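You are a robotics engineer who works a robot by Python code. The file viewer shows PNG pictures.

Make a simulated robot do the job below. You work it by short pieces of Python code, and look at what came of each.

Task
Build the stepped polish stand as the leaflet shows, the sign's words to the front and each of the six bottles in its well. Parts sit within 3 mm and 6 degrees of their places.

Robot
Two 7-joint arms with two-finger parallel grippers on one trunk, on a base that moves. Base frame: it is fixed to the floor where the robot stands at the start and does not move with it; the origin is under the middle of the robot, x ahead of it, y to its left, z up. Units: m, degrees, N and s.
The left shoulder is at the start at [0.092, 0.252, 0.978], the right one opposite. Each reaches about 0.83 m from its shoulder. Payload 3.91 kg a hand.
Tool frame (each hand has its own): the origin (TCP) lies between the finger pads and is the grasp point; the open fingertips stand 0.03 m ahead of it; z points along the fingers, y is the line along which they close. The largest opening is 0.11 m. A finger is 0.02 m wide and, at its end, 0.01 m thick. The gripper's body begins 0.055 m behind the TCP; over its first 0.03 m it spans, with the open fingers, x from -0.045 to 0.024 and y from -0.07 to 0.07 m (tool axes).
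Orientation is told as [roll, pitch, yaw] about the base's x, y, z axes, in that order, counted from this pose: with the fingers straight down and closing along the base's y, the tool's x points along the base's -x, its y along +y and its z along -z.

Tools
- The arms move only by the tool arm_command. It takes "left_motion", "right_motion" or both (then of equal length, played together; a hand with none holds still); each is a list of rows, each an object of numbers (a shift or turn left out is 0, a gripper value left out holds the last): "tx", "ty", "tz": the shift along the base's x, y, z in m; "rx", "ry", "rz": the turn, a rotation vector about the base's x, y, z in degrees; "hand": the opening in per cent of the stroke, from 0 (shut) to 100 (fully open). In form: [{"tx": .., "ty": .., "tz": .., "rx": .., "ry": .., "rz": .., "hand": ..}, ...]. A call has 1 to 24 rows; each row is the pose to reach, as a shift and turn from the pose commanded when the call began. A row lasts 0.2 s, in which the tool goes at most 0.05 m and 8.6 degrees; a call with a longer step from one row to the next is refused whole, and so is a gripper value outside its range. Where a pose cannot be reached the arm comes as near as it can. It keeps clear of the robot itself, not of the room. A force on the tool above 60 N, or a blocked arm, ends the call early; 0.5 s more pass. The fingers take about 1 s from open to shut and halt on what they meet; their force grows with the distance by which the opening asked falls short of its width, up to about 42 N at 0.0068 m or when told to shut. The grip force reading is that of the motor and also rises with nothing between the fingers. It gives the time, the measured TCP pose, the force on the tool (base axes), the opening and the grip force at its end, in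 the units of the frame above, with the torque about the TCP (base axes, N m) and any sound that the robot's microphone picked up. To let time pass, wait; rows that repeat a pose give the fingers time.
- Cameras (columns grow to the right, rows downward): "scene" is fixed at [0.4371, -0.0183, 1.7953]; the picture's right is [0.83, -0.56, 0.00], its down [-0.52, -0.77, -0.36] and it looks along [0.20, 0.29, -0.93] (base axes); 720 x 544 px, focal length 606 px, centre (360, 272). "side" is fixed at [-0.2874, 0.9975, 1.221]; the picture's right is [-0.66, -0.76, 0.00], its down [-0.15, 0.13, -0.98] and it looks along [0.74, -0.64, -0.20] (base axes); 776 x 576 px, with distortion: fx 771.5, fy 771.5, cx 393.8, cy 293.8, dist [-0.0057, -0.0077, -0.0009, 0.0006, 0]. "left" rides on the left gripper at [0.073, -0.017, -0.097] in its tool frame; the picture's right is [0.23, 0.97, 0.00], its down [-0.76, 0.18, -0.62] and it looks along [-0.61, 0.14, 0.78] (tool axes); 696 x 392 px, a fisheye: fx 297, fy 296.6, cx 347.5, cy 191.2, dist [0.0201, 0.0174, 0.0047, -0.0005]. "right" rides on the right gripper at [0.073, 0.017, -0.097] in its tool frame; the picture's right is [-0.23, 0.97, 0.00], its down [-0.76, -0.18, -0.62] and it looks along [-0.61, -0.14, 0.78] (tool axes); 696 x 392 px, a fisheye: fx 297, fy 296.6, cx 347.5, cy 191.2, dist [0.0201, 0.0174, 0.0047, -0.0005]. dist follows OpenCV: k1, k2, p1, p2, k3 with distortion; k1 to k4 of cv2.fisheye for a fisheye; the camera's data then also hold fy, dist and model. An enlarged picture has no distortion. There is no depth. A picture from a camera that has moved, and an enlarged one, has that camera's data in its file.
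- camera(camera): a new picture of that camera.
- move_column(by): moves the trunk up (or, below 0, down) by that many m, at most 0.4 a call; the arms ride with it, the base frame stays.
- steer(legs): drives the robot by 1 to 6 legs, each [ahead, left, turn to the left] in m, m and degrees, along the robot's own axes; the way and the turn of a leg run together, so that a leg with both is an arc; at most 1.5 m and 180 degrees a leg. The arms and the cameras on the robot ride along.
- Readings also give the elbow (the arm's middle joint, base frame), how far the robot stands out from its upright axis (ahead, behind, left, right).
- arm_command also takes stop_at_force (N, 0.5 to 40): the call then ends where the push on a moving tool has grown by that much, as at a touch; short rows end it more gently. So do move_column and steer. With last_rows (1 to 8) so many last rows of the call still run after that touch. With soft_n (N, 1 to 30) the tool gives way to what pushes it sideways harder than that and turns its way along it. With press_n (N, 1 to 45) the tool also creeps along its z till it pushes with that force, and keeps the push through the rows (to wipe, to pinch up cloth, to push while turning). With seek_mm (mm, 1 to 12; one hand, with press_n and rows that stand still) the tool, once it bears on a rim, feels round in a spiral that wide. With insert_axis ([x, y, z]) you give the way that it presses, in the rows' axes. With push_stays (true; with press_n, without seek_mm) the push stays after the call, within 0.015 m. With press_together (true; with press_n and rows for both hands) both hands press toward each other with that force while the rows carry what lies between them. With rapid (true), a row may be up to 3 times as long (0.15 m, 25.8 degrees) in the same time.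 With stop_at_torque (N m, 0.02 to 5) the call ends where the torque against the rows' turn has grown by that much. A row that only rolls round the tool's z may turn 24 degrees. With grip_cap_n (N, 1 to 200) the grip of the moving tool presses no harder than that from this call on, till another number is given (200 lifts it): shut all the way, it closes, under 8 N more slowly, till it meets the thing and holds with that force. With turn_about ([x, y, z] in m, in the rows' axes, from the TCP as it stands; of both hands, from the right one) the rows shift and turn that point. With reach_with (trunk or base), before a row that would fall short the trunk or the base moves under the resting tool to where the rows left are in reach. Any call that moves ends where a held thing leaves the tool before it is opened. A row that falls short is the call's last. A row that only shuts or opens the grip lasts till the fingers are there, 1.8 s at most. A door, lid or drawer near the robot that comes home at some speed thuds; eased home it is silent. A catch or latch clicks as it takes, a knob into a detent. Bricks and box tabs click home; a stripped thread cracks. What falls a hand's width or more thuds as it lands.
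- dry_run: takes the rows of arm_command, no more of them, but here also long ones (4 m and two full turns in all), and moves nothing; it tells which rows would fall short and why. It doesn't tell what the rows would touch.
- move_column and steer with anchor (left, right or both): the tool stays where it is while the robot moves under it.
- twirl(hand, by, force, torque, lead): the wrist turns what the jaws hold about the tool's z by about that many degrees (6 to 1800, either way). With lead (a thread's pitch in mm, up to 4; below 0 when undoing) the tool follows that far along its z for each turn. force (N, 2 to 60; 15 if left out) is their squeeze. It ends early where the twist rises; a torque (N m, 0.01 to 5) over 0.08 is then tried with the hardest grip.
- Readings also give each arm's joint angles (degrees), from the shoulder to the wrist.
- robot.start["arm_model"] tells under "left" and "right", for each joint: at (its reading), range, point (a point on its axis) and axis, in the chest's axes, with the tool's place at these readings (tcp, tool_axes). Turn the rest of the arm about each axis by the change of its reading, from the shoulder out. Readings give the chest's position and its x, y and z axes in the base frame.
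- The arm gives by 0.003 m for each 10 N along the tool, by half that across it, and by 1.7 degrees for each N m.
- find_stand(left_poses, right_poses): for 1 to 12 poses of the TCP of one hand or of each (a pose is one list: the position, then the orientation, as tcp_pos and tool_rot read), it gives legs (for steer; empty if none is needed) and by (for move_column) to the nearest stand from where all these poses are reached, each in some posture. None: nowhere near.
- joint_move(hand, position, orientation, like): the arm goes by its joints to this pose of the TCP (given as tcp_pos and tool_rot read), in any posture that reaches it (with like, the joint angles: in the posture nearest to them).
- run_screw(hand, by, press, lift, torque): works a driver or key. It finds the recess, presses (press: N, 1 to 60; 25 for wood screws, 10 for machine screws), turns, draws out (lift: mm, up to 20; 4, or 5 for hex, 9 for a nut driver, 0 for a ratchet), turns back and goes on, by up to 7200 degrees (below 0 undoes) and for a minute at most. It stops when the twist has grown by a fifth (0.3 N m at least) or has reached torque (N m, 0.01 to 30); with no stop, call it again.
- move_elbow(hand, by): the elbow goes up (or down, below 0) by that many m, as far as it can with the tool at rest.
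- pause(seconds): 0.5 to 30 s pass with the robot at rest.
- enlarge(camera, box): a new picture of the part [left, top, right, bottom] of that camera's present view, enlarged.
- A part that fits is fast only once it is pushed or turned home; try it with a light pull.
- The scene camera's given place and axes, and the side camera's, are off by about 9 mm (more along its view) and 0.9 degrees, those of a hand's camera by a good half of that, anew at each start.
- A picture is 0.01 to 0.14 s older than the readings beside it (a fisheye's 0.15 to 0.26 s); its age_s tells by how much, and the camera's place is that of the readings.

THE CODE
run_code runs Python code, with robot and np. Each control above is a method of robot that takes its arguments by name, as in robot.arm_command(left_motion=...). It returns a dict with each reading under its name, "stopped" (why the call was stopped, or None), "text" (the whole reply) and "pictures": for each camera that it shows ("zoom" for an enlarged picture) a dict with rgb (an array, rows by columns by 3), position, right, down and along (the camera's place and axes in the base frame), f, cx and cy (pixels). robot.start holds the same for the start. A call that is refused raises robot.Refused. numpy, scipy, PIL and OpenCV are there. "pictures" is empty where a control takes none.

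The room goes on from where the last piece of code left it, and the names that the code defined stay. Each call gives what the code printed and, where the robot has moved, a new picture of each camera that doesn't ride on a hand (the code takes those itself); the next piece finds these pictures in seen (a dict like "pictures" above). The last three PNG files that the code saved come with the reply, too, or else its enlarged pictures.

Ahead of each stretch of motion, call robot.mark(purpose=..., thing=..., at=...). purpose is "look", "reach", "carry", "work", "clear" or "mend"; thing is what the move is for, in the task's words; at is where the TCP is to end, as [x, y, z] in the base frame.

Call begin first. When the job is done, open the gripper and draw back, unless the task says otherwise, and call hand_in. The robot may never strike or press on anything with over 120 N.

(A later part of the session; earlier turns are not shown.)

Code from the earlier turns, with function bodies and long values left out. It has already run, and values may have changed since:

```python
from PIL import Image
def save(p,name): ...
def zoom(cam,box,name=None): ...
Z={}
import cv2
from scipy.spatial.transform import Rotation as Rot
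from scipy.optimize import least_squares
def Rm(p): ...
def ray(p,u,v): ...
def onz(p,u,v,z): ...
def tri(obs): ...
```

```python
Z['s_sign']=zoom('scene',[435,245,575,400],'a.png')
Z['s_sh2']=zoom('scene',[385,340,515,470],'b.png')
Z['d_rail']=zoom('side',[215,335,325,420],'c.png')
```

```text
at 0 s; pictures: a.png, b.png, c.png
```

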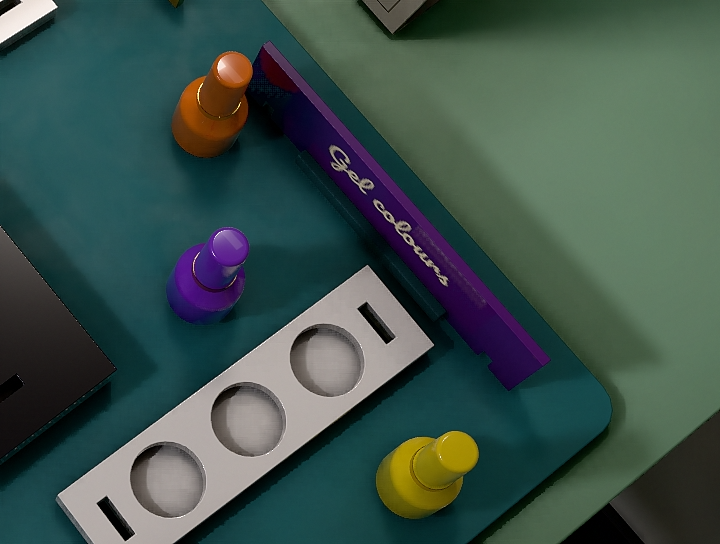

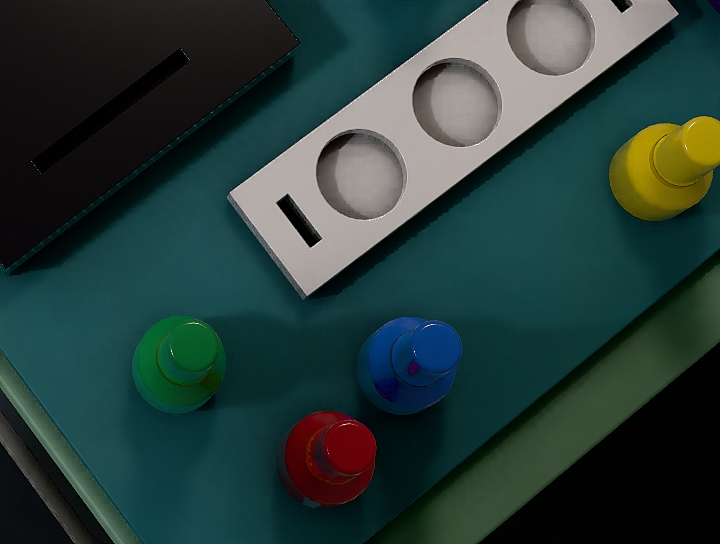

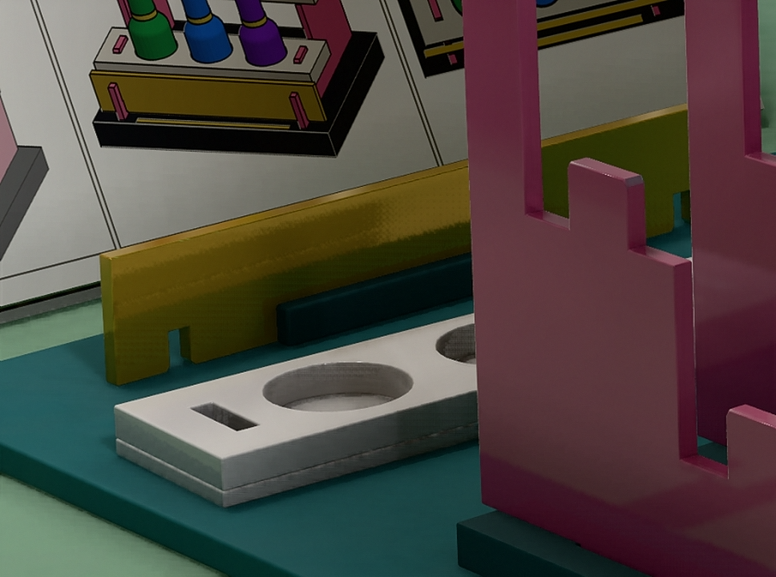

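```python
CAMN={'s':'scene','d':'side','l':'left','r':'right'}
for k,p in Z.items(): p['cam']=CAMN[k[0]]
R0=np.diag([-1.,1,-1])
def toolR(rpy): return Rot.from_euler('xyz',rpy,degrees=True).as_matrix()@R0
S0=robot.start
print(S0['left_tcp_pos'],S0['left_tool_rot'])
OBS={}
def ob(pic,**kw):
    for n,uv in kw.items(): OBS.setdefault(n,{})[pic]=uv
ob('s_base',bFL=(126,194),bFR=(363,510),bBL=(346,41),bBR=(586,337),tFL=(166,244),tBL=(175,238),tFR=(319,449),tBR=(328,443))
ob('l_base',bFL=(649,265),bFR=(64,160),bBL=(619,583),tFL=(553,253),tBL=(553,268),tFR=(172,184),tBR=(175,200))
ob('d_base',bFL=(298,410),bFR=(714,261),bBR=(407,177),tBL=(362,375),tFL=(373,379),tBR=(633,280),tFR=(644,283),s2FL=(574,218),s2FR=(657,188),s2BL=(220,115))
ob('r_base',bFL=(290,259),bBL=(249,389),bBR=(45,428),tFL=(244,273),tBL=(243,278))
ob('r_bot',bBR=(498,482),cG=(341,406),cR=(182,486),cB=(226,565),s2FL=(416,383),s2FR=(298,407))
ob('s_sh2',cG=(194,345),cR=(350,446),cB=(437,346),s2FL=(229,193),s2FR=(307,295))
ob('s_sign',cO=(233,69),cP=(230,246),cY=(459,452),s2BL=(367,265),s2BR=(434,345))
ob('d_far',cO=(96,214),cP=(277,211),cY=(431,159),cB=(622,202),cG=(670,247),cR=(711,215))
ob('l_bot',cG=(319,273),cR=(184,304),cB=(271,412),cY=(392,614),s2FR=(469,349),s2FL=(566,365))
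ob('l_f1',cO=(440,613))
ob('s_rail',s1FL=(97,153),s1BL=(190,99),s1FR=(344,486),s1BR=(438,428))
ob('l_sides',s1FR=(102,431),s1BR=(94,501),s1BL=(432,555),pBf=(320,614),pBb=(313,642),pAf=(504,633),pAb=(492,660))
ob('d_rail',s1FL=(221,459),s1BL=(114,405))
ob('s_sides',pAb=(347,54),pAf=(321,71),pBb=(433,158),pBf=(406,175))
ob('d_sides',pAb=(216,54),pAf=(236,59),pBb=(335,32),pBf=(355,37))
# finger obs: (pic, state, hand, sx, sy, uv)
FO=[('l_f1',S0,'left',1,-1,(527,119)),('l_f1',S0,'left',-1,-1,(531,272)),('l_f2',S0,'left',1,1,(158,86)),('l_f2',S0,'left',-1,1,(92,209)),
('d_lf',S0,'left',-1,-1,(547,460)),('d_lf',S0,'left',1,-1,(601,467)),('d_lf',S0,'left',1,1,(260,519)),
('r_f1',S0,'right',1,-1,(502,98)),('r_f1',S0,'right',-1,-1,(573,235)),('r_bot',S0,'right',1,1,(462,76)),('r_bot',S0,'right',-1,1,(460,215)),
('d_rf',S0,'right',-1,-1,(457,477)),('d_rf',S0,'right',1,-1,(530,485))]
COR={c:np.zeros(6) for c in CAMN.values()}
def cor(p,C=None):
    c=(C or COR)[p['cam']]; R=Rm(p); 
    U,_,Vt=np.linalg.svd(R); R=U@Vt
    q=dict(p); q['position']=np.array(p['position'])+R.T@c[:3]
    R2=Rot.from_rotvec(c[3:]).as_matrix().T@R
    q['right'],q['down'],q['along']=R2
    return q
def proj(q,X):
    X=np.atleast_2d(np.array(X,float)); Y=(X-q['position'])@Rm(q).T
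    if q.get('model')=='fisheye':
        r=np.hypot(Y[:,0],Y[:,1]); th=np.arctan2(r,Y[:,2]); k=q['dist']
        td=th*(1+k[0]*th**2+k[1]*th**4+k[2]*th**6+k[3]*th**8)
        return np.c_[q['cx']+q['f']*td*Y[:,0]/r,q['cy']+q['fy']*td*Y[:,1]/r]
    return np.c_[q['cx']+q['f']*Y[:,0]/Y[:,2],q['cy']+q.get('fy',q['f'])*Y[:,1]/Y[:,2]]
GROUPS={'base':['bFL','bFR','bBL','bBR','tFL','tBL','tFR','tBR'],'cap':['cG','cR','cB','cO','cP','cY'],'shelf':['s1FL','s1BL','s1FR','s1BR','s2FL','s2FR','s2BL','s2BR'],'post':['pAb','pAf','pBb','pBf']}
def BA(verbose=True):
    global PT,FG
    names=[n for n in OBS]; cams=list(COR)
    x0=[COR[c] for c in cams]+[np.zeros(3)]
    for n in names:
        o=[(cor(Z[k]),*uv) for k,uv in OBS[n].items()]
        x0.append(tri(o)[0] if len(o)>1 else onz(*o[0],0.84))
    x0=np.concatenate(x0)
    def res(x,lab=None):
        C={c:x[6*i:6*i+6] for i,c in enumerate(cams)}; fg=x[24:27]; P=dict(zip(names,x[27:].reshape(-1,3)))
        Q={}; out=[]
        def q(k):
            if k not in Q: Q[k]=cor(Z[k],C)
            return Q[k]
        for n in names:
            for k,uv in OBS[n].items():
                e=proj(q(k),P[n])[0]-uv; out+=list(e/(2.0 if n[0]=='c' else 1.0))
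                if lab is not None: lab.append((n,k,e))
        for k,S,h,sx,sy,uv in FO:
            X=np.array(S[h+'_tcp_pos'])+toolR(S[h+'_tool_rot'])@np.array([sx*(0.01+fg[0]),sy*(S[h+'_gripper_width']/2+fg[1]),0.03+fg[2]])
            e=proj(q(k),X)[0]-uv; out+=list(e/2.5)
            if lab is not None: lab.append((f'finger{h,sx,sy}',k,e))
        for c in cams:
            s=1 if c in('scene','side') else 0.55
            out+=list(C[c][:3]/(np.array([.005,.005,.008])*s))+list(C[c][3:]/(np.radians(0.55)*s))
        out+=list(fg/0.001)
        for g,ns in GROUPS.items():
            zs=np.array([P[n][2] for n in ns if n in P]); out+=list((zs-zs.mean())/0.0003)
        return np.array(out)
    s=least_squares(res,x0,x_scale=0.001,loss='soft_l1',f_scale=2)
    for i,c in enumerate(cams): COR[c]=s.x[6*i:6*i+6]
    PT=dict(zip(names,s.x[27:].reshape(-1,3))); FG=s.x[24:27]
    cov=np.linalg.inv(s.jac.T@s.jac); sd=np.sqrt(np.diag(cov))
    if verbose:
        for i,c in enumerate(cams): print(c,COR[c][:3]*1000,np.degrees(COR[c][3:]),'sd',sd[6*i:6*i+3]*1000,np.degrees(sd[6*i+3:6*i+6]))
        print('fg',FG,'cost',s.cost)
        lab=[];res(s.x,lab)
        for n,k,e in lab:
            if np.linalg.norm(e)>2: print('  res',n,k,e)
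        for i,n in enumerate(names): print(n,PT[n],sd[27+3*i:30+3*i]*1000)
BA()
```

```text
[0.4832, 0.3042, 1.0793] [0.0, 0.0, 0.0]
scene [-5.8049 17.3495 13.1396] [-0.5827  0.1898 -0.3633] sd [3.0203 2.0761 1.8187] [0.1264 0.195  0.1069]
side [ 3.0244 -2.7092 12.3583] [-0.3137  0.4798  0.5034] sd [2.2622 1.83   2.4758] [0.0887 0.1232 0.0621]
left [ 0.4449 -3.7598  2.6043] [-0.2085  0.4629  0.6876] sd [0.3627 0.6848 0.9393] [0.1222 0.1183 0.0871]
right [-1.6964 -0.9995 -6.5931] [-0.0889 -0.2478 -0.0402] sd [0.3715 0.7009 1.0593] [0.1249 0.1075 0.0893]
fg [-0.0002  0.0006 -0.0004] cost 36.46357344025474
  res cG l_bot [-0.1121  2.5069]
  res cY l_bot [-0.9276  2.1989]
  res finger('left', -1, -1) l_f1 [ 0.4056 -4.0096]
  res finger('left', -1, -1) d_lf [-0.9524 -2.9616]
bFL [0.4999 0.2762 0.8304] [0.6332 0.4121 1.1941]
bFR [0.511  0.0779 0.8302] [0.7616 0.5761 1.211 ]
bBL [0.6396 0.2839 0.8304] [0.9588 0.5989 1.2331]
bBR [0.6504 0.0857 0.8303] [1.0575 0.5281 1.2318]
tFL [0.5034 0.242  0.8307] [0.6439 0.4127 1.1955]
tBL [0.5083 0.2423 0.8307] [0.6523 0.4061 1.1966]
tFR [0.5102 0.1129 0.8306] [0.732  0.5299 1.2059]
tBR [0.5152 0.1129 0.8305] [0.7365 0.517  1.2064]
s2FL [0.5967 0.0554 0.8212] [0.9197 0.5191 1.2703]
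s2FR [0.5989 0.0088 0.8213] [0.9699 0.5817 1.2704]
s2BL [0.7794 0.0619 0.8215] [1.4062 0.7169 1.3159]
cG [0.5443 0.0144 0.8874] [0.8402 0.5865 1.2254]
cR [ 0.5687 -0.0423  0.8875] [0.9577 0.6856 1.2345]
cB [ 0.6133 -0.0321  0.8874] [1.0616 0.692  1.2404]
cO [0.7617 0.1606 0.8874] [1.3417 0.7355 1.2519]
cP [0.7106 0.0957 0.8874] [1.2929 0.8525 1.2524]
cY [ 0.7358 -0.0292  0.8874] [1.4383 0.889  1.2561]
s2BR [0.7811 0.0149 0.8213] [1.4709 0.7802 1.303 ]
s1FL [0.6884 0.4305 0.8213] [1.0026 0.8356 1.2668]
s1BL [0.7356 0.4302 0.8214] [1.0683 0.9003 1.2788]
s1FR [0.6885 0.2477 0.8214] [1.0354 0.6008 1.2989]
s1BR [0.735  0.2472 0.8214] [1.1566 0.6619 1.3001]
pBf [0.6173 0.3379 0.9832] [0.6362 0.4607 1.1018]
pBb [0.6305 0.3384 0.9833] [0.668  0.482  1.1043]
pAf [0.614  0.3975 0.9833] [0.6282 0.5717 1.1009]
pAb [0.6272 0.3982 0.9834] [0.6494 0.5903 1.1015]
at 0 s; pictures: none, as the robot has not moved
```

```python
def T(*o): 
    X,e=tri([(cor(Z[k]),u,v) for k,u,v in o]); return X,np.round(np.array(e)*1000,2)
def OZ(k,u,v,z): return onz(cor(Z[k]),u,v,z)
def OP(k,u,v,P0,n):
    q=cor(Z[k]); d=ray(q,u,v); return q['position']+d*np.dot(np.array(P0)-q['position'],n)/np.dot(d,n)
Af=T(('l_sides',533,134),('d_sides',434,461)); Bf=T(('l_sides',371,104),('d_sides',551,422)); print(Af,Bf)
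for nm,f,b,pts in [('A',Af[0],PT['pAb'],[(207,55),(217,57),(218,100),(227,102),(232,61),(238,294),(268,266),(298,276),(268,303),(299,311),(324,321),(327,424),(352,432),(352,398),(385,409),(386,446),(413,456),(414,497),(423,500),(423,462),(435,465),(436,534),(222,447)]),
  ('B',Bf[0],PT['pBb'],[(326,33),(336,35),(337,76),(346,78),(346,37),(356,39),(361,262),(385,271),(385,236),(415,244),(416,280),(441,288),(443,387),(469,394),(469,362),(501,372),(502,407),(530,417),(531,456),(540,459),(541,423),(553,426),(553,492)])]:
    u=b-f;u[2]=0;u/=np.linalg.norm(u);n=np.array([-u[1],u[0],0]);print(nm,'yaw',np.degrees(np.arctan2(u[1],u[0])))
    for p in pts:
        X=OP('d_sides',*p,f+n*0.0025,n); print(p,round(1000*np.dot(X-f,u),1),round(X[2]*1000,1))
zb=0.8303
print('slots')
for k,ps in [('s_base',[(199,187),(204,195),(312,108),(317,116),(381,429),(387,437),(496,341),(502,350)]),('l_base',[(574,341),(590,343),(565,505),(580,506),(148,269),(165,271),(191,450),(206,451)]),('d_base',[(112,315),(124,312),(268,368),(280,364),(435,213),(446,210),(590,257),(601,254)])]:
    for p in ps: print(k,p,OZ(k,*p,zb))
print('mat z', T(('d_rail',224,506),('s_rail',98,163)), OP('d_rail',224,506,PT['s1FL'],[1,0,0]),OP('d_rail',223,491,PT['s1FL'],[1,0,0]),OP('d_base',299,474,PT['bFL'],[1,0,0]),OP('d_base',298,441,PT['bFL'],[1,0,0]))
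```

```text
(array([0.5   , 0.3914, 0.8478]), array([0.4, 0.4])) (array([0.5029, 0.3319, 0.8476]), array([0.49, 0.49]))
A yaw 3.044195502167827
(207, 55) 130.0 983.2
(217, 57) 123.4 983.4
(218, 100) 123.8 966.0
(227, 102) 117.9 966.2
(232, 61) 113.6 983.3
(238, 294) 115.4 888.1
(268, 266) 95.1 904.0
(298, 276) 76.2 904.0
(268, 303) 95.9 888.7
(299, 311) 76.2 889.8
(324, 321) 60.8 889.2
(327, 424) 60.9 847.5
(352, 432) 45.6 848.2
(352, 398) 45.0 862.1
(385, 409) 25.4 862.6
(386, 446) 25.4 847.8
(413, 456) 9.7 848.0
(414, 497) 9.6 831.8
(423, 500) 4.4 832.0
(423, 462) 3.9 847.2
(435, 465) -2.9 847.8
(436, 534) -2.6 820.5
(222, 447) 130.1 819.9
B yaw 2.9439273098341485
(326, 33) 130.3 982.7
(336, 35) 123.8 982.9
(337, 76) 123.9 965.7
(346, 78) 118.1 965.8
(346, 37) 117.4 983.0
(356, 39) 111.0 983.1
(361, 262) 111.7 889.1
(385, 271) 96.3 888.6
(385, 236) 95.7 903.5
(415, 244) 76.9 904.0
(416, 280) 76.8 889.0
(441, 288) 61.5 889.0
(443, 387) 61.5 847.4
(469, 394) 45.7 848.4
(469, 362) 45.4 861.8
(501, 372) 26.4 862.3
(502, 407) 26.2 847.9
(530, 417) 10.0 847.9
(531, 456) 9.7 831.9
(540, 459) 4.5 832.1
(541, 423) 3.7 847.0
(553, 426) -3.1 847.6
(553, 492) -2.7 820.4
slots
s_base (199, 187) [0.5327 0.2585 0.8303]
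s_base (204, 195) [0.5326 0.2535 0.8303]
s_base (312, 108) [0.6043 0.2621 0.8303]
s_base (317, 116) [0.604  0.257  0.8303]
s_base (381, 429) [0.5404 0.1046 0.8303]
s_base (387, 437) [0.5406 0.0998 0.8303]
s_base (496, 341) [0.6124 0.109  0.8303]
s_base (502, 350) [0.6123 0.1037 0.8303]
l_base (574, 341) [0.5334 0.2525 0.8303]
l_base (590, 343) [0.5328 0.2585 0.8303]
l_base (565, 505) [0.6046 0.256  0.8303]
l_base (580, 506) [0.6037 0.2624 0.8303]
l_base (148, 269) [0.5416 0.0992 0.8303]
l_base (165, 271) [0.541  0.105  0.8303]
l_base (191, 450) [0.6128 0.103  0.8303]
l_base (206, 451) [0.6119 0.109  0.8303]
d_base (112, 315) [0.6044 0.2615 0.8303]
d_base (124, 312) [0.604  0.2568 0.8303]
d_base (268, 368) [0.5333 0.2581 0.8303]
d_base (280, 364) [0.5335 0.253  0.8303]
d_base (435, 213) [0.6121 0.109  0.8303]
d_base (446, 210) [0.612  0.1037 0.8303]
d_base (590, 257) [0.5417 0.1054 0.8303]
d_base (601, 254) [0.5414 0.1003 0.8303]
mat z (array([0.6886, 0.4308, 0.8106]), array([0.57, 0.57])) [0.6884 0.4304 0.8103] [0.6884 0.4304 0.8138] [0.4999 0.2759 0.8101] [0.4999 0.2763 0.8206]
at 0 s; pictures: none, as the robot has not moved
```

```python
print('rail top ends',T(('s_rail',309,66),('l_sides',371,627),('d_rail',106,254)),T(('s_rail',595,396),('l_sides',26,594)))
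print('sign top ends',T(('s_sign',265,45),('d_far',45,260),('d_sides',430,172)),T(('s_sign',546,364),('d_far',325,192),('d_sides',690,108)))
rl=T(('s_rail',309,66),('l_sides',371,627),('d_rail',106,254))[0]; rr=OZ('s_rail',595,396,rl[2])
u=(rl-rr);print('rail len',np.linalg.norm(u),'mid',(rl+rr)/2);u/=np.linalg.norm(u);n=np.array([u[1],-u[0],0]);print('yaw',np.degrees(np.arctan2(n[1],n[0])))
for p in [(112,256),(118,386),(169,372),(168,332),(189,326),(191,365),(673,229),(673,193)]:
    X=OP('d_rail',*p,rl-n*0.0025,n);print(p,round(np.dot(X-rl,u)*1000,1),round(X[2]*1000,1))
sl=T(('s_sign',265,45),('d_far',45,260),('d_sides',430,172))[0];sr=T(('s_sign',546,364),('d_far',325,192),('d_sides',690,108))[0]
u=(sl-sr);print('sign len',np.linalg.norm(u),'mid',(sl+sr)/2);u/=np.linalg.norm(u);n=np.array([u[1],-u[0],0]);print('yaw',np.degrees(np.arctan2(n[1],n[0])))
for k,p in [('d_far',(51,367)),('d_base',(303,84)),('d_base',(313,80)),('d_base',(339,100))]:
    X=OP(k,*p,sl-n*0.0025,n);print(p,round(np.dot(X-sl,u)*1000,1),round(X[2]*1000,1))
print('shelf1')
for p in [(202,203),(265,287),(329,373),(162,203),(243,203),(138,158),(146,168),(179,134),(187,144),(347,436),(355,447),(388,411),(396,422)]: print(p,OZ('s_rail',*p,0.8213))
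L=[[0.572,0.335,0.895,0,-15,3],[0.58,0.104,0.905,0,-15,3],[0.775,0.32,0.85,0,0,-90],[0.80,0.075,0.865,0,0,-90],[0.63,0.185,1.05,0,0,-87],[0.515,0.178,0.88,0,0,-87],[0.569,-0.042,0.89,0,0,0],[0.736,-0.029,0.89,0,0,0]]
print(robot.find_stand(left_poses=L))
print(robot.find_stand(left_poses=L[:3]+L[5:6]))
print(robot.find_stand(left_poses=L[:3]+L[5:6],right_poses=[[0.80,0.075,0.865,0,0,90],[0.63,0.185,1.05,0,0,93]]))
```

```text
rail top ends (array([0.7795, 0.4061, 0.8411]), array([0.48, 0.83, 0.46])) (array([0.7893, 0.2183, 0.8421]), array([0.8, 0.8]))
sign top ends (array([0.7917, 0.1676, 0.8611]), array([0.34, 0.21, 0.17])) (array([ 0.8025, -0.0204,  0.8606]), array([0.6 , 0.27, 0.38]))
rail len 0.1884130721400259 mid [0.7843 0.312  0.8411]
yaw 2.943455790949829
(112, 256) -0.1 841.6
(118, 386) 0.2 809.5
(169, 372) -13.9 809.4
(168, 332) -14.2 819.4
(189, 326) -20.1 819.5
(191, 365) -20.1 809.7
(673, 229) -166.8 810.2
(673, 193) -167.1 819.9
sign len 0.1882637048329241 mid [0.7971 0.0736 0.8608]
yaw 3.286214746550258
(51, 367) -0.1 810.0
(303, 84) -167.5 818.9
(313, 80) -173.3 819.4
(339, 100) -188.6 807.9
shelf1
(202, 203) [0.7122 0.386  0.8213]
(265, 287) [0.7122 0.3389 0.8213]
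(329, 373) [0.712  0.2921 0.8213]
(162, 203) [0.6982 0.3953 0.8213]
(243, 203) [0.7266 0.3764 0.8213]
(138, 158) [0.7015 0.4188 0.8213]
(146, 168) [0.7017 0.4129 0.8213]
(179, 134) [0.7224 0.4187 0.8213]
(187, 144) [0.7226 0.4128 0.8213]
(347, 436) [0.702  0.265  0.8213]
(355, 447) [0.702  0.2592 0.8213]
(388, 411) [0.7223 0.2648 0.8213]
(396, 422) [0.7222 0.259  0.8213]
{'stopped': None, 'text': 'legs: [[0.15, -0.075, 0.0], [0.0, 0.0, -15.0]]\nby: -0.1', 'legs': [[0.15, -0.075, 0.0], [0.0, 0.0, -15.0]], 'by': -0.1, 'pictures': {}}
{'stopped': None, 'text': 'legs: [[0.15, 0.0, 0.0]]\nby: 0.0', 'legs': [[0.15, 0.0, 0.0]], 'by': 0.0, 'pictures': {}}
{'stopped': None, 'text': 'legs: [[0.225, 0.225, 0.0]]\nby: 0.1', 'legs': [[0.225, 0.225, 0.0]], 'by': 0.1, 'pictures': {}}
at 0 s; pictures: scene, side
```

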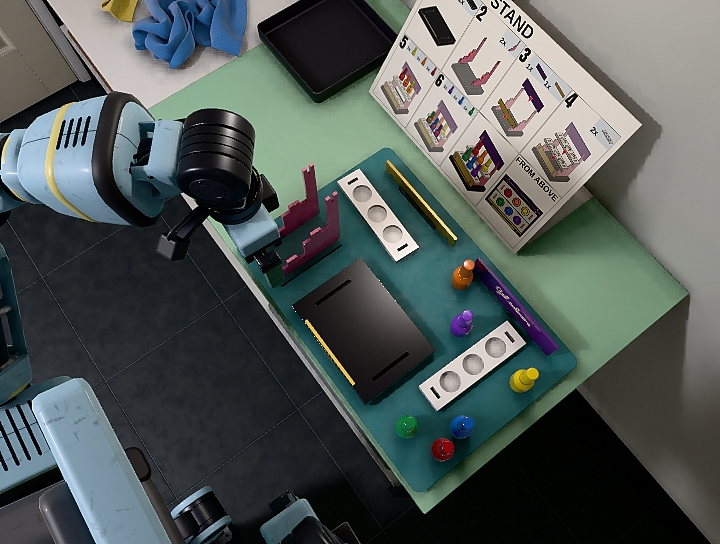

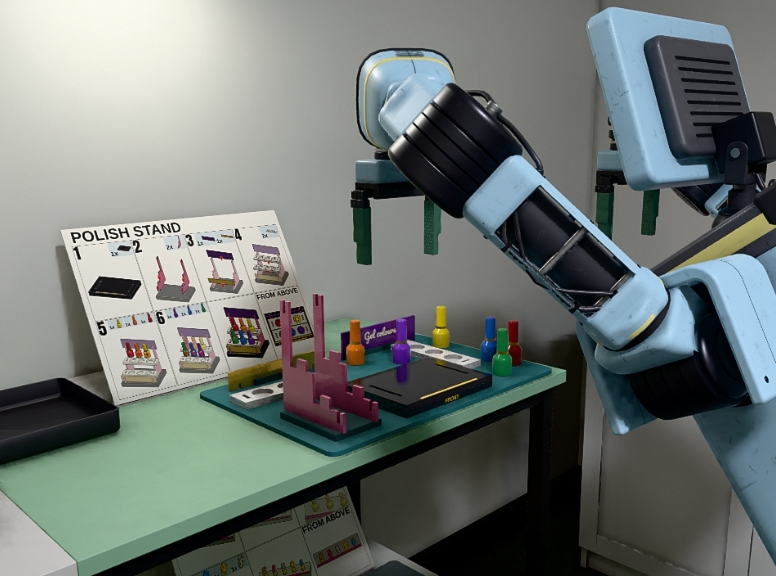

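```python
from scipy.spatial.transform import Slerp
ST=dict(S0)
def upd(r):
    global ST
    if 'left_tcp_pos' in r: ST=r
    return r
def pose(h): return np.array(ST[h+'_tcp_pos']),toolR(ST[h+'_tool_rot'])
def show(h='left'):
    print('t',ST['t'],'stop:',ST['stopped'],'| pos',ST[h+'_tcp_pos'],'rot',ST[h+'_tool_rot'],'F',ST[h+'_force'],'T',ST[h+'_torque'],'w',ST[h+'_gripper_width'],'gf',ST[h+'_finger_force'],'q',ST[h+'_joint angles'],'elb',ST[h+'_elbow'])
    ex={k:v for k,v in ST.items() if k not in S0}
    if ex: print('   ',ex)
def mkrows(h,wps,v=0.04,w=7.5,blend=0.03,nmin=2):
    """wps: list of (pos, rpy or R, opening in m or None)"""
    p0,Rr=pose(h); P=[p0];Rs=[Rr];G=[ST[h+'_gripper_width']];useg=False
    for wp in wps:
        P.append(np.array(wp[0],float)); r=wp[1]
        Rs.append(Rs[-1] if r is None else (toolR(r) if np.ndim(r)==1 else r))
        g=wp[2] if len(wp)>2 else None; useg|=g is not None; G.append(G[-1] if g is None else g)
    n=len(P)-1; sl=Slerp(np.arange(n+1),Rot.from_matrix(Rs)); P=np.array(P)
    Lg=np.maximum(np.linalg.norm(np.diff(P,axis=0),axis=1),1e-6)
    s=np.linspace(0,n,400*n+1); X=np.array([np.interp(s,np.arange(n+1),P[:,i]) for i in range(3)]).T
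    for i in range(1,n):
        a=min(blend/Lg[i-1],0.5);b=min(blend/Lg[i],0.5); m=(s>=i-a)&(s<=i+b)
        t=np.where(s[m]<i,0.5*(s[m]-(i-a))/a,0.5+0.5*(s[m]-i)/b)[:,None]
        A=P[i]+(P[i-1]-P[i])*a;B=P[i]+(P[i+1]-P[i])*b
        X[m]=(1-t)**2*A+2*t*(1-t)*P[i]+t**2*B
    RR=sl(s); c=np.maximum(np.linalg.norm(np.diff(X,axis=0),axis=1)/v,np.degrees((RR[1:]*RR[:-1].inv()).magnitude())/w)+1e-9
    C=np.r_[0,np.cumsum(c)]
    N=nmin
    while True:
        k=np.arange(N); wt=np.minimum(1,np.minimum((k+1)/2.5,(N-k)/3.0))
        if wt.sum()>=C[-1]: break
        N+=1
    cs=np.cumsum(wt)/wt.sum()*C[-1]; rows=[]
    for cc in cs:
        si=min(np.interp(cc,C,s),n); x=np.array([np.interp(si,s,X[:,i]) for i in range(3)])-p0
        rv=(sl(si)*Rot.from_matrix(Rr).inv()).as_rotvec(degrees=True)
        row=dict(zip(['tx','ty','tz','rx','ry','rz'],map(float,np.r_[x,rv])))
        if useg: row['hand']=float(np.clip(np.interp(si,np.arange(n+1),G)/0.11*100,0,100))
        rows.append(row)
    return rows
def go(h,wps,v=0.04,w=7.5,blend=0.03,nmin=2,**kw):
    rows=mkrows(h,wps,v,w,blend,nmin); assert len(rows)<=24,len(rows)
    r=upd(robot.arm_command(**{h+'_motion':rows},**kw)); show(h); return r
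def dry(h,wps,**k):
    p0,Rr=pose(h); rows=[]
    for wp in wps:
        R=toolR(wp[1]) if np.ndim(wp[1])==1 else wp[1]
        rows.append(dict(zip(['tx','ty','tz','rx','ry','rz'],map(float,np.r_[np.array(wp[0])-p0,Rot.from_matrix(R@Rr.T).as_rotvec(degrees=True)]))))
    print(robot.dry_run(**{h+'_motion':rows})['text'])
def grip(h,wd,**kw):
    r=upd(robot.arm_command(**{h+'_motion':[{'hand':wd/0.11*100}]},**kw)); show(h); return r
def zm(key,box,name=None):
    cam=CAMN[key[0]]; p=zoom(cam,[int(round(b)) for b in box],name); p['cam']=cam; p['st']=ST; Z[key]=p; return p
def pic(key,name=None):
    cam=CAMN[key[0]]; p=robot.camera(camera=cam)['pictures'][cam]; p['cam']=cam; p['st']=ST; Z[key]=p
    if name: save(p,name)
    return p
def Rz(a): return Rot.from_euler('z',a,degrees=True).as_matrix()
ZS=0.8203
gB=np.array([0.4997,0.3317,ZS])+Rz(3)@[0.072,0,0.067]
oP=[0,-15,3]; ax=toolR(oP)[:,2]; print(gB,ax)
dry('left',[(gB-0.055*ax,oP),(gB,oP),(gB+[0,0,0.04],oP),([0.582,0.105,0.93],oP),([0.582,0.105,0.895],oP),(gB+[0,0.06,0],oP)])
print('leaflet',T(('s_rail',720,350),('d_rail',0,0)) if 0 else [onz(cor(dict(S0['pictures']['scene'],cam='scene')),*p,0.803) for p in [(369,92),(514,254)]])
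sc=cor(dict(S0['pictures']['scene'],cam='scene'));sd=cor(dict(S0['pictures']['side'],cam='side'))
print(tri([(sc,641,124),(sd,275,210)]))
```

```text
[0.5716 0.3355 0.8873] [ 0.2585  0.0135 -0.9659]
left hand would fall short: row 4, 5 (row 4: joint 2 at its end (1 is at the shoulder); short by 0.046 m and 0.0 degrees; another posture of the arm reaches the last pose; with reach_with the robot looks for a place from which the rows are in reach)
leaflet [array([0.8506, 0.5681, 0.803 ]), array([0.8711, 0.1504, 0.803 ])]
(array([1.0171, 0.1555, 1.0659]), [np.float64(0.0015103661077942308), np.float64(0.0015103661077940664)])
at 0 s; pictures: scene, side
```

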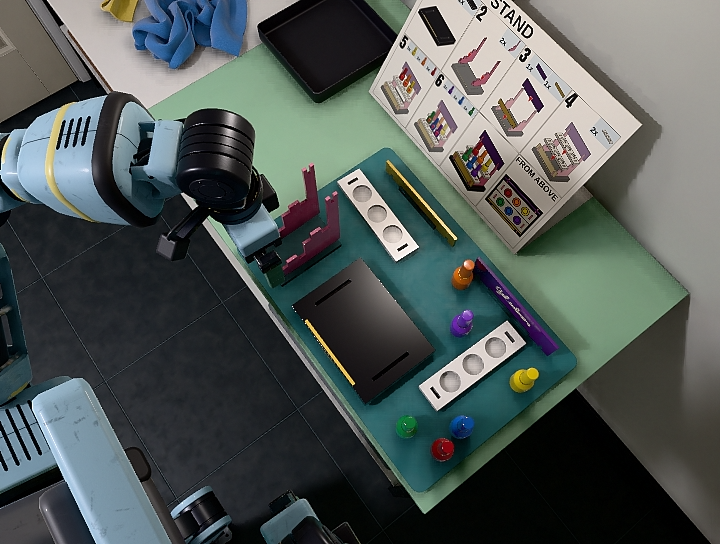

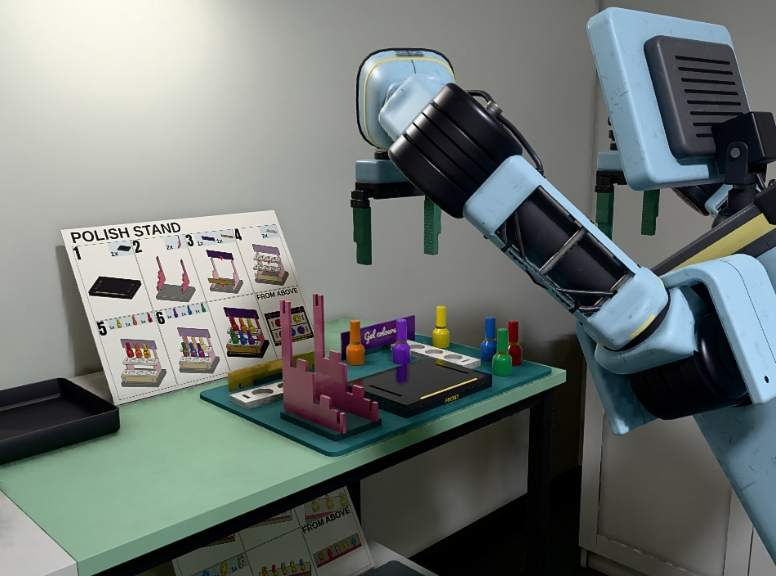

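```python
AM=S0['arm_model']
def chest(S=None):
    S=S or ST; return np.array(S['chest position']),np.array(S['chest axes']).T
def rod(a,t):
    K=np.array([[0,-a[2],a[1]],[a[2],0,-a[0]],[-a[1],a[0],0]]); return np.eye(3)+np.sin(t)*K+(1-np.cos(t))*K@K
def fk(h,q,ch=None):
    m=AM[h]; c,Rc=ch or chest(); R=Rc.copy(); t=c.copy(); pts=[];axs=[]
    for i in range(7):
        a=np.array(m['axis'][i]);a/=np.linalg.norm(a);p=np.array(m['point'][i]); pts.append(R@p+t);axs.append(R@a)
        Ri=rod(a,np.radians(q[i]-m['at'][i])); t=t+R@(p-Ri@p); R=R@Ri
    return R@np.array(m['tcp'])+t,R@np.array(m['tool_axes']).T,np.array(pts),np.array(axs)
p,R,pts,axs=fk('left',AM['left']['at']);print(p,R,pts)
def ik(h,P,R,q0,ch=None,iters=60,center=0.0,mg=2):
    q=np.array(q0,float);rg=np.array(AM[h]['range']);mid=rg.mean(1);hw=(rg[:,1]-rg[:,0])/2
    for it in range(iters):
        p,Rt,pts,axs=fk(h,q,ch); e=np.r_[P-p,0.3*Rot.from_matrix(R@Rt.T).as_rotvec()]
        J=np.vstack([np.cross(axs,p-pts).T,0.3*axs.T])
        Ji=J.T@np.linalg.inv(J@J.T+1e-4*np.eye(6)); dq=Ji@e
        if center and it<iters-8: dq+=(np.eye(7)-Ji@J)@(-center*((q-mid)/hw)**7)
        elif np.linalg.norm(e)<1e-4: break
        dq*=min(1,0.3/max(abs(dq).max(),1e-9)); q=np.clip(q+np.degrees(dq),rg[:,0]+mg,rg[:,1]-mg)
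    return q,np.linalg.norm(e)
POSES={'pickB':([0.572,0.335,0.887],[0,-15,3]),'slotR':([0.582,0.104,0.90],[0,-15,3]),'pickA':([0.57,0.395,0.887],[0,-15,3]),
'rail':([0.784,0.312,0.855],[0,0,-87]),'railP':([0.515,0.178,0.88],[0,0,-87]),'sign':([0.797,0.074,0.865],[0,0,-87]),'signP':([0.63,0.185,1.05],[0,0,-87]),
'sh1':([0.712,0.339,0.845],[0,0,0]),'shU':([0.595,0.18,0.96],[0,0,3]),'sh2':([0.689,0.035,0.845],[0,0,-88]),'red':([0.569,-0.042,0.89],[0,0,0]),'yel':([0.736,-0.029,0.89],[0,0,0]),'botU':([0.595,0.135,1.02],[0,0,3])}
c0,Rc0=chest(S0)
def chs(dx,dy,th,dz=0): return (Rz(th)@c0+[dx,dy,dz],Rz(th)@Rc0)
for st in [(0,0,0),(0.15,-0.075,-15),(0.15,-0.15,0),(0.1,-0.1,-25)]:
    print(st)
    for n,(P,o) in POSES.items():
        out=[]
        for q0 in [AM['left']['at'],[140,40,-70,90,130,-100,36]]:
            q,e=ik('left',np.array(P),toolR(o),q0,chs(*st),center=0.3); out.append(f"{np.round(q).astype(int)} {e*1000:.0f}")
        print('  ',n,*out,sep='  |  ')
```

```text
[0.4836 0.3054 1.078 ] [[-1.     -0.0011  0.0006]
 [-0.0011  1.      0.0001]
 [-0.0006  0.0002 -1.    ]] [[0.0919 0.1825 0.9768]
 [0.0919 0.2525 0.9768]
 [0.1252 0.3206 1.0417]
 [0.2271 0.4627 1.1985]
 [0.3164 0.426  1.2341]
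 [0.4835 0.3054 1.268 ]
 [0.4835 0.3054 1.213 ]]
(0, 0, 0)
    |  pickB  |  [-16 125  56 102  99 -73  46] 0  |  [134  59 -84 102  86 -91  46] 0
    |  slotR  |  [-34 145  83  96  93 -85  72] 78  |  [140  27 -89  95  88 -91  71] 0
    |  pickA  |  [-11 120  49  99 101 -72  36] 0  |  [133  65 -81  99  85 -91  37] 0
    |  rail  |  [ -51  145   78    4  103 -100 -108] 338  |  [132  15 -87  21  87 -95 -81] 52
    |  railP  |  [-28 142  74 105 109 -85 -25] 0  |  [141  40 -92 105 102 -94 -22] 0
    |  sign  |  [-45 145  83  36 100 -92 -51] 412  |  [134 -12 -89   4  91 -94 -71] 84
    |  signP  |  [ -23  145   81   58  113 -106  -49] 141  |  [ 156   18  -97   51  110 -109  -52] 0
    |  sh1  |  [-43 145  77  40 102 -91  12] 98  |  [133  25 -92  35  92 -95  10] 0
    |  shU  |  [-28 145  79  78 111 -97  51] 56  |  [ 148   29  -93   77  107 -101   52] 0
    |  sh2  |  [-45 145  84  62 100 -90 -34] 296  |  [132  -8 -89  25  92 -95 -55] 0
    |  red  |  [-38 145  86  84 105 -90  76] 271  |  [140   0 -92  66 103 -94  66] 0
    |  yel  |  [-42 145  85  52 102 -92  54] 415  |  [137 -11 -91  25  97 -95  37] 62
    |  botU  |  [ -24  145   83   71  114 -102   54] 127  |  [ 153   20  -93   67  111 -105   52] 0
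(0.15, -0.075, -15)
    |  pickB  |  [ -36   65   99  135   93 -100   37] 0  |  [105 122 -57 135 100 -79  35] 0
    |  slotR  |  [ 17 119  39 142 104 -76  87] 16  |  [ 141   70  -78  142   98 -101   92] 14
    |  pickA  |  [-38  60 100 127  92 -99  24] 0  |  [109 126 -63 127 100 -80  22] 0
    |  rail  |  [ -3 113  34  85 108 -83 -64] 0  |  [ 133   74  -86   85   91 -100  -61] 0
    |  railP  |  [  13   90   49  142  112 -103  -11] 45  |  [ 116   90  -54  142  112 -103  -11] 46
    |  sign  |  [-27 134  64  88 108 -84 -35] 0  |  [138  48 -93  87  97 -95 -33] 0
    |  signP  |  [ 34 126  28 109 132 -97 -40] 0  |  [ 168   69  -90  109  119 -113  -24] 46
    |  sh1  |  [ 32 105   1 101 104 -83  26] 0  |  [ 119   88  -72  101   92 -100   28] 0
    |  shU  |  [ 40 119  17 127 125 -88  58] 0  |  [ 145   78  -74  127  115 -113   73] 4
    |  sh2  |  [-23 131  63 113 106 -79 -15] 0  |  [136  52 -91 113  98 -93 -12] 0
    |  red  |  [-23 141  77 127 113 -82  98] 0  |  [142  40 -86 127 108 -94 103] 0
    |  yel  |  [-29 143  74  95 109 -87  70] 0  |  [141  38 -93  95 102 -95  72] 0
    |  botU  |  [ 28 124  38 120 132 -94  63] 0  |  [ 158   66  -80  120  122 -113   80] 15
(0.15, -0.15, 0)
    |  pickB  |  [  2  85  55 119  89 -97  28] 0  |  [112  95 -58 119  92 -90  28] 0
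    |  slotR  |  [ -1 123  54 133 101 -75  72] 0  |  [140  62 -82 133  93 -96  74] 0
    |  pickA  |  [ -9  82  67 111  88 -97  17] 0  |  [108  99 -57 111  94 -88  16] 0
    |  rail  |  [-31 133  60  60 110 -86 -79] 0  |  [136  50 -93  60  93 -96 -77] 0
    |  railP  |  [ 17 111  32 136 112 -83 -33] 0  |  [ 135   78  -78  136  105 -102  -27] 0
    |  sign  |  [-38 145  78  70 104 -90 -48] 53  |  [137  30 -95  69  98 -94 -48] 0
    |  signP  |  [  9 131  49  95 127 -99 -52] 0  |  [ 163   55  -93   95  114 -113  -42] 10
    |  sh1  |  [-17 121  46  80 110 -81  12] 0  |  [134  65 -90  80  92 -97  15] 0
    |  shU  |  [ 10 123  44 114 121 -88  46] 0  |  [ 149   65  -85  114  109 -109   55] 0
    |  sh2  |  [-33 142  73 100 105 -83 -29] 0  |  [137  39 -93 100  98 -92 -27] 0
    |  red  |  [-27 145  81 120 111 -84  84] 13  |  [142  34 -87 120 106 -93  87] 0
    |  yel  |  [-36 145  82  84 105 -91  58] 93  |  [141  25 -93  82 102 -94  58] 0
    |  botU  |  [  7 129  55 108 127 -95  51] 0  |  [ 156   56  -84  108  116 -112   62] 0
(0.1, -0.1, -25)
    |  pickB  |  [-41  53 103 125  91 -99  25] 0  |  [114 132 -67 125  99 -82  24] 0
    |  slotR  |  [  24   88   40  142   96 -105   78] 1  |  [ 117   91  -54  142   96 -103   78] 1
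    |  pickA  |  [-42  51 104 116  90 -99  13] 0  |  [116 134 -70 116  99 -82  12] 0
    |  rail  |  [ 16 104  15  75 104 -88 -73] 0  |  [ 126   84  -76   75   86 -102  -72] 0
    |  railP  |  [ -39   71  102  142  108 -109  -25] 10  |  [ 91 123 -43 142 113 -84 -35] 11
    |  sign  |  [-15 122  47  85 110 -83 -44] 0  |  [137  63 -91  85  94 -99 -40] 0
    |  signP  |  [ 55 127   0 104 129 -98 -51] 0  |  [ 167   80  -83  103  111 -113  -30] 123
    |  sh1  |  [ -25   82   77   91   86 -104   17] 0  |  [ 95 101 -54  91  96 -94  17] 0
    |  shU  |  [  -6   87   80  122  110 -113   63] 54  |  [ 69 119 -16 122 121 -92  49] 0
    |  sh2  |  [ -5 117  41 112 107 -79 -24] 0  |  [133  70 -87 112  95 -97 -20] 0
    |  red  |  [ -5 124  55 130 114 -80  89] 0  |  [141  61 -85 130 107 -99  96] 0
    |  yel  |  [-17 129  57  96 111 -85  62] 0  |  [141  56 -92  96  99 -99  66] 0
    |  botU  |  [ 55 124   4 117 130 -95  52] 0  |  [ 158   81  -77  116  118 -113   73] 78
at 0 s; pictures: none, as the robot has not moved
```

```python
def emu(st,seq):
    dx,dy,th=st
    dry('left',[(Rz(-th)@(np.array(P)-[dx,dy,0]),Rz(-th)@toolR(o)) for P,o in seq])
PZ=POSES
seq1=[PZ[k] for k in ['pickB','slotR','pickA']]+[([0.574,0.258,0.9],[0,-15,3])]+[PZ[k] for k in ['sign','signP','rail','railP','sh2']]+[([0.545,0.18,0.9],[0,0,3])]
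seq2=[PZ[k] for k in ['sh1','shU','yel','botU','red']]+[([0.59,0.23,1.02],[0,0,3]),([0.544,0.014,0.89],[0,0,0]),([0.545,0.13,0.95],[0,0,0])]
seq3=[([0.712,0.339,0.95],[0,0,-90]),([0.712,0.339,0.845],[0,0,-179.9]),([0.595,0.18,0.96],[0,0,-177]),([0.595,0.18,0.93],[0,0,-177])]
for st in [(0.04,-0.03,-30),(0.07,-0.05,-25)]:
    print(st)
    for s in (seq1,seq2,seq3): emu(st,s)
    q=AM['left']['at']
    for n,(P,o) in POSES.items():
        q,e=ik('left',np.array(P),toolR(o),AM['left']['at'],chs(*st)); print('  ',n,np.round(q).astype(int),round(e*1000),fk('left',q,chs(*st))[2][3])
```

```text
(0.04, -0.03, -30)
every row is in reach
every row is in reach
every row is in reach
   pickB [ -16   61   88  125   83 -113   35] 0 [0.3051 0.4608 0.8934]
   slotR [ 27 105  26 133  96 -88  81] 0 [0.4429 0.3964 1.0687]
   pickA [ -18   57   92  118   80 -113   23] 0 [0.282  0.4629 0.8882]
   rail [ -6 105  39  67 102 -90 -70] 0 [0.4812 0.3716 1.0391]
   railP [   2   79   62  138  104 -113  -14] 5 [0.404  0.4346 0.9393]
   sign [-22 129  50  69 113 -84 -47] 0 [0.5453 0.2512 1.0778]
   signP [  29  111   37   97  116 -113  -36] 1 [0.4357 0.3847 1.1073]
   sh1 [  29   82   29   86   80 -109   22] 0 [0.4297 0.4191 0.9391]
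   shU [  35   96   30  116  109 -112   64] 0 [0.4347 0.4137 1.0275]
   sh2 [-14 123  48  99 108 -79 -25] 0 [0.5248 0.2916 1.0847]
   red [  2 138  39 117 122 -69  80] 0 [0.4946 0.2416 1.1767]
   yel [-13 141  40  80 124 -77  53] 0 [0.5352 0.1992 1.134 ]
   botU [  29  112   35  109  121 -105   65] 0 [0.4348 0.3811 1.115 ]
(0.07, -0.05, -25)
every row is in reach
every row is in reach
every row is in reach
   pickB [ -13   63   84  127   84 -113   35] 0 [0.3053 0.4602 0.8928]
   slotR [ 24 110  29 136  99 -83  82] 0 [0.4399 0.3956 1.095 ]
   pickA [ -16   59   89  119   81 -113   22] 0 [0.282  0.4613 0.8876]
   rail [ -8 108  41  71 103 -89 -69] 0 [0.4828 0.3795 1.0448]
   railP [  16   81   48  140  106 -113  -14] 1 [0.4079 0.4376 0.942 ]
   sign [-22 132  52  74 113 -83 -44] 0 [0.5528 0.2607 1.0833]
   signP [  21  111   47  100  118 -113  -34] 0 [0.4407 0.3892 1.1068]
   sh1 [  23   88   26   89   88 -102   23] 0 [0.4244 0.4308 0.9705]
   shU [  31  101   32  119  112 -107   63] 0 [0.4271 0.4195 1.0514]
   sh2 [-15 126  49 103 109 -77 -24] 0 [0.5326 0.2949 1.0921]
   red [  2 142  41 120 124 -66  81] 0 [0.499  0.2384 1.1886]
   yel [-13 145  42  84 125 -75  55] 0 [0.5428 0.2034 1.1431]
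   botU [  27  115   37  112  124 -102   64] 0 [0.4306 0.3835 1.1293]
at 0 s; pictures: scene, side
```

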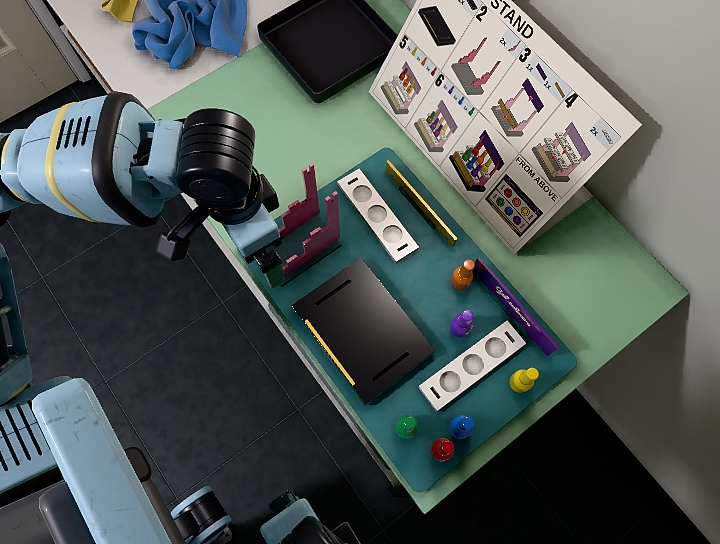

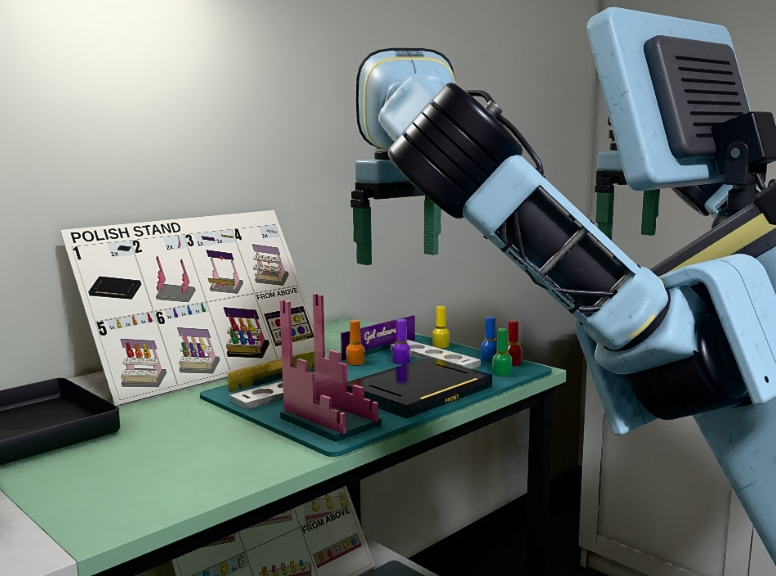

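```python
robot.mark(purpose='reach',thing='first side panel',at=[float(x) for x in gB])
r=upd(robot.steer(legs=[[0.043,-0.026,-28]],anchor='left')); print(r['text'])
pic('l_full','a.png')
```

```text
t: 5.8
left_tcp_pos: [0.4772, 0.3142, 1.0788]
left_tool_rot: [-0.1, 0.0, 0.9]
left_force: [-0.3, -0.6, -0.3]
left_torque: [-0.02, 0.01, 0.04]
left_gripper_width: 0.1099
left_finger_force: 0.0
left_joint angles: [87.1, 125.8, -16.0, 110.1, 128.2, -115.4, 35.9]
left_elbow: [0.2406, 0.4496, 1.1195]
right_tcp_pos: [0.3345, -0.2468, 1.0832]
right_tool_rot: [0.1, 0.0, -26.9]
right_force: [0.2, 0.4, 0.3]
right_torque: [0.01, 0.02, 0.0]
right_gripper_width: 0.1101
right_finger_force: 0.0
right_joint angles: [151.9, 17.2, -62.6, 102.8, -55.7, 115.2, -80.4]
right_elbow: [0.228, -0.4976, 1.1277]
trunk travel left (down, up): [-0.236, 0.278]
robot x, y, heading: [0.0374, -0.0324, -26.8]
stands out: [0.452, 0.322, 0.599, 0.392]
chest position: [0.1034, -0.0689, 0.99]
chest axes: [[0.7131, -0.3609, -0.601], [0.4513, 0.8924, -0.0002], [0.5364, -0.2711, 0.7992]]
at 6 s; pictures: scene, side, a.png
```

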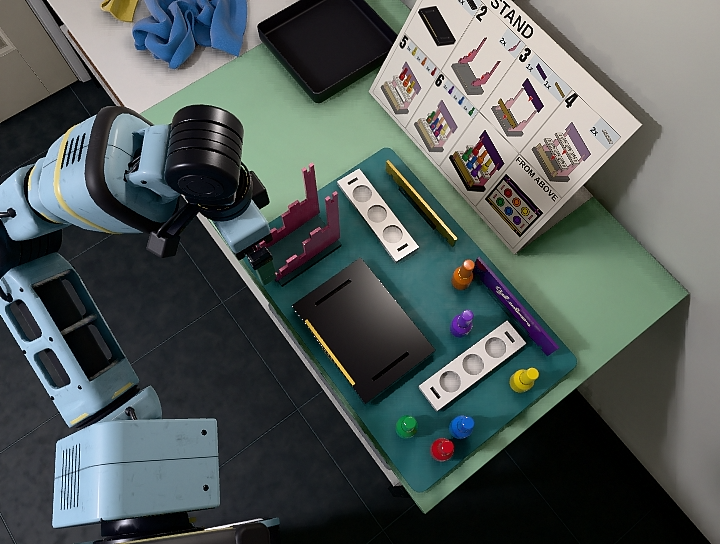

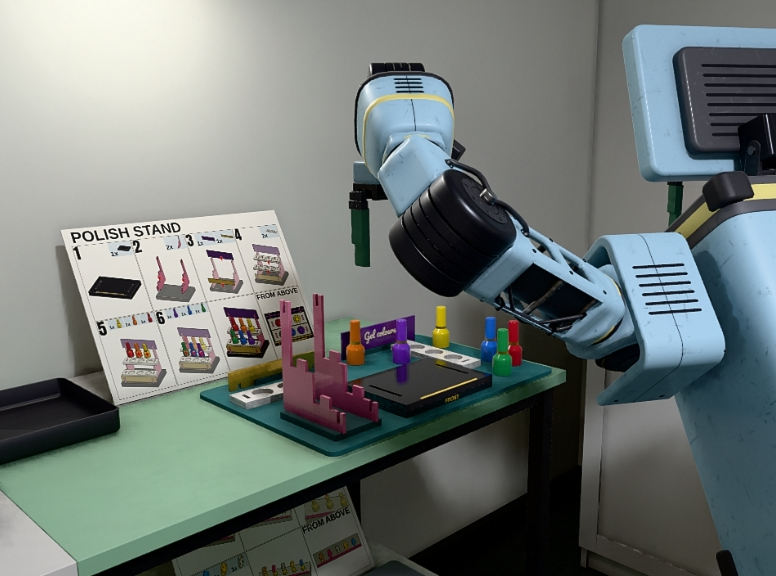

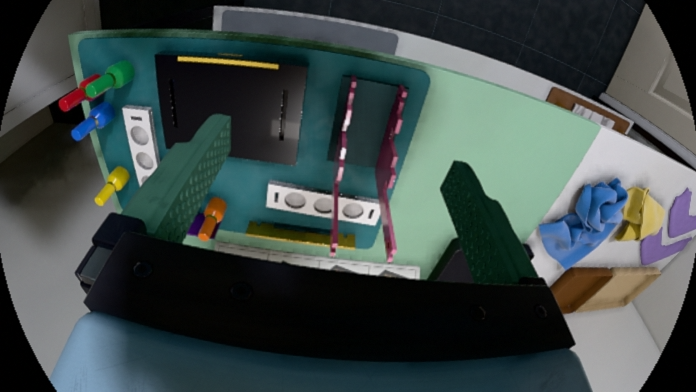

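```python
def loop(P): return [(P[i],P[(i+1)%len(P)]) for i in range(len(P))]
def extr(prof,axis,a,b):
    f=lambda p,t:(np.array([p[0],t,p[1]]) if axis=='y' else np.array([t,p[0],p[1]]) if axis=='x' else np.array([p[0],p[1],t]))/1000
    A=[f(p,a) for p in prof];B=[f(p,b) for p in prof]; return loop(A)+loop(B)+list(zip(A,B))
def rect(cx,cy,lx,ly,z): return loop([np.array([cx+sx*lx/2,cy+sy*ly/2,z])/1000 for sx,sy in [(-1,-1),(1,-1),(1,1),(-1,1)]])
def circ(cx,cy,r,z,n=24): return loop([np.array([cx+r*np.cos(t),cy+r*np.sin(t),z])/1000 for t in np.arange(n)*2*np.pi/n])
PROF=[(0,0),(0,27.5),(6.7,27.5),(6.7,11.5),(12.6,11.5),(12.6,27.5),(28.4,27.5),(28.4,42),(48.3,42),(48.3,27.5),(64,27.5),(64,68.7),(79,68.7),(79,83.5),(98.9,83.5),(98.9,68.7),(114,68.7),(114,163),(120.6,163),(120.6,146),(126.5,146),(126.5,163),(133,163),(133,0),(101.8,0),(101.8,-9.5),(31.2,-9.5),(31.2,0)]
M={'panel':extr(PROF,'y',-2.5,2.5),
'base':rect(0,0,140,198.6,0)+rect(-2.6,76.8,71.4,5.8,0)+rect(-2.6,-76.8,71.4,5.8,0)+rect(-66,0,5,129.4,0.4),
'shelf':rect(0,0,47,183,11)+rect(0,0,47,183,0)+rect(0,76.8,20.7,5.8,11)+rect(0,-76.8,20.7,5.8,11)+sum([circ(0,y,17,11) for y in(-47,0,47)],[])}
def bar(h): return extr([(-94.1,0),(-79.8,0),(-79.8,10),(-73.8,10),(-73.8,0),(73.8,0),(73.8,10),(79.8,10),(79.8,0),(94.1,0),(94.1,h),(-94.1,h)],'x',-2.5,2.5)
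M['rail']=bar(31.4);M['sign']=bar(51)
OBJ={'base':('base',np.array([0.5752,0.1809,0.8303]),Rz(3.15)),'B':('panel',np.array([0.4997,0.3317,ZS]),Rz(3)),'A':('panel',np.array([0.4967,0.3912,ZS]),Rz(3)),
'sh1':('shelf',np.array([0.7120,0.3389,0.8103]),Rz(-0.2)),'sh2':('shelf',np.array([0.689,0.0353,0.8103]),Rz(-88)),'rail':('rail',np.array([0.7843,0.312,0.810]),Rz(3)),'sign':('sign',np.array([0.7971,0.0736,0.810]),Rz(3.2))}
def overlay(key,objs,name,gain=1.0,pts=()):
    p=Z[key];q=cor(p);im=(255*(p['rgb']/255.)**(1/gain)).astype(np.uint8).copy()
    for o in objs:
        m,t,R=OBJ[o] if isinstance(o,str) else o
        for a,b in M[m]:
            X=np.linspace(R@a+t,R@b+t,6)
            if (((X-q['position'])@q['along'])<0.01).any(): continue
            uv=proj(q,X); cv2.polylines(im,[np.round(uv*16).astype(np.int32)],False,(0,255,0),1,cv2.LINE_AA,4)
    for X in pts: cv2.drawMarker(im,tuple(int(round(c)) for c in proj(q,X)[0]),(255,255,0),cv2.MARKER_CROSS,10,1)
    Image.fromarray(im).save(name)
zm('l_2',[140,40,440,270]);overlay('l_2',OBJ,'a.png',1.4)
overlay('d_sides',OBJ,'b.png',1.3)
dry('left',[(gB-0.055*ax,oP),(gB,oP),(gB+[0,0,0.04],oP),([0.582,0.105,0.93],oP),([0.582,0.105,0.895],oP),(gB+[0,0.06,0],oP)]+seq1[4:]+seq2)
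```

```text
Traceback (most recent call last):
  File "code19", line 28, in <module>
    dry('left',[(gB-0.055*ax,oP),(gB,oP),(gB+[0,0,0.04],oP),([0.582,0.105,0.93],oP),([0.582,0.105,0.895],oP),(gB+[0,0.06,0],oP)]+seq1[4:]+seq2)
    ~~~^^^^^^^^^^^^^^^^^^^^^^^^^^^^^^^^^^^^^^^^^^^^^^^^^^^^^^^^^^^^^^^^^^^^^^^^^^^^^^^^^^^^^^^^^^^^^^^^^^^^^^^^^^^^^^^^^^^^^^^^^^^^^^^^^^^^^^^^
  File "code15", line 51, in dry
    print(robot.dry_run(**{h+'_motion':rows})['text'])
          ~~~~~~~~~~~~~^^^^^^^^^^^^^^^^^^^^^^
Refused: row 18 goes too far
at 6 s; pictures: scene, side, a.png, b.png
```

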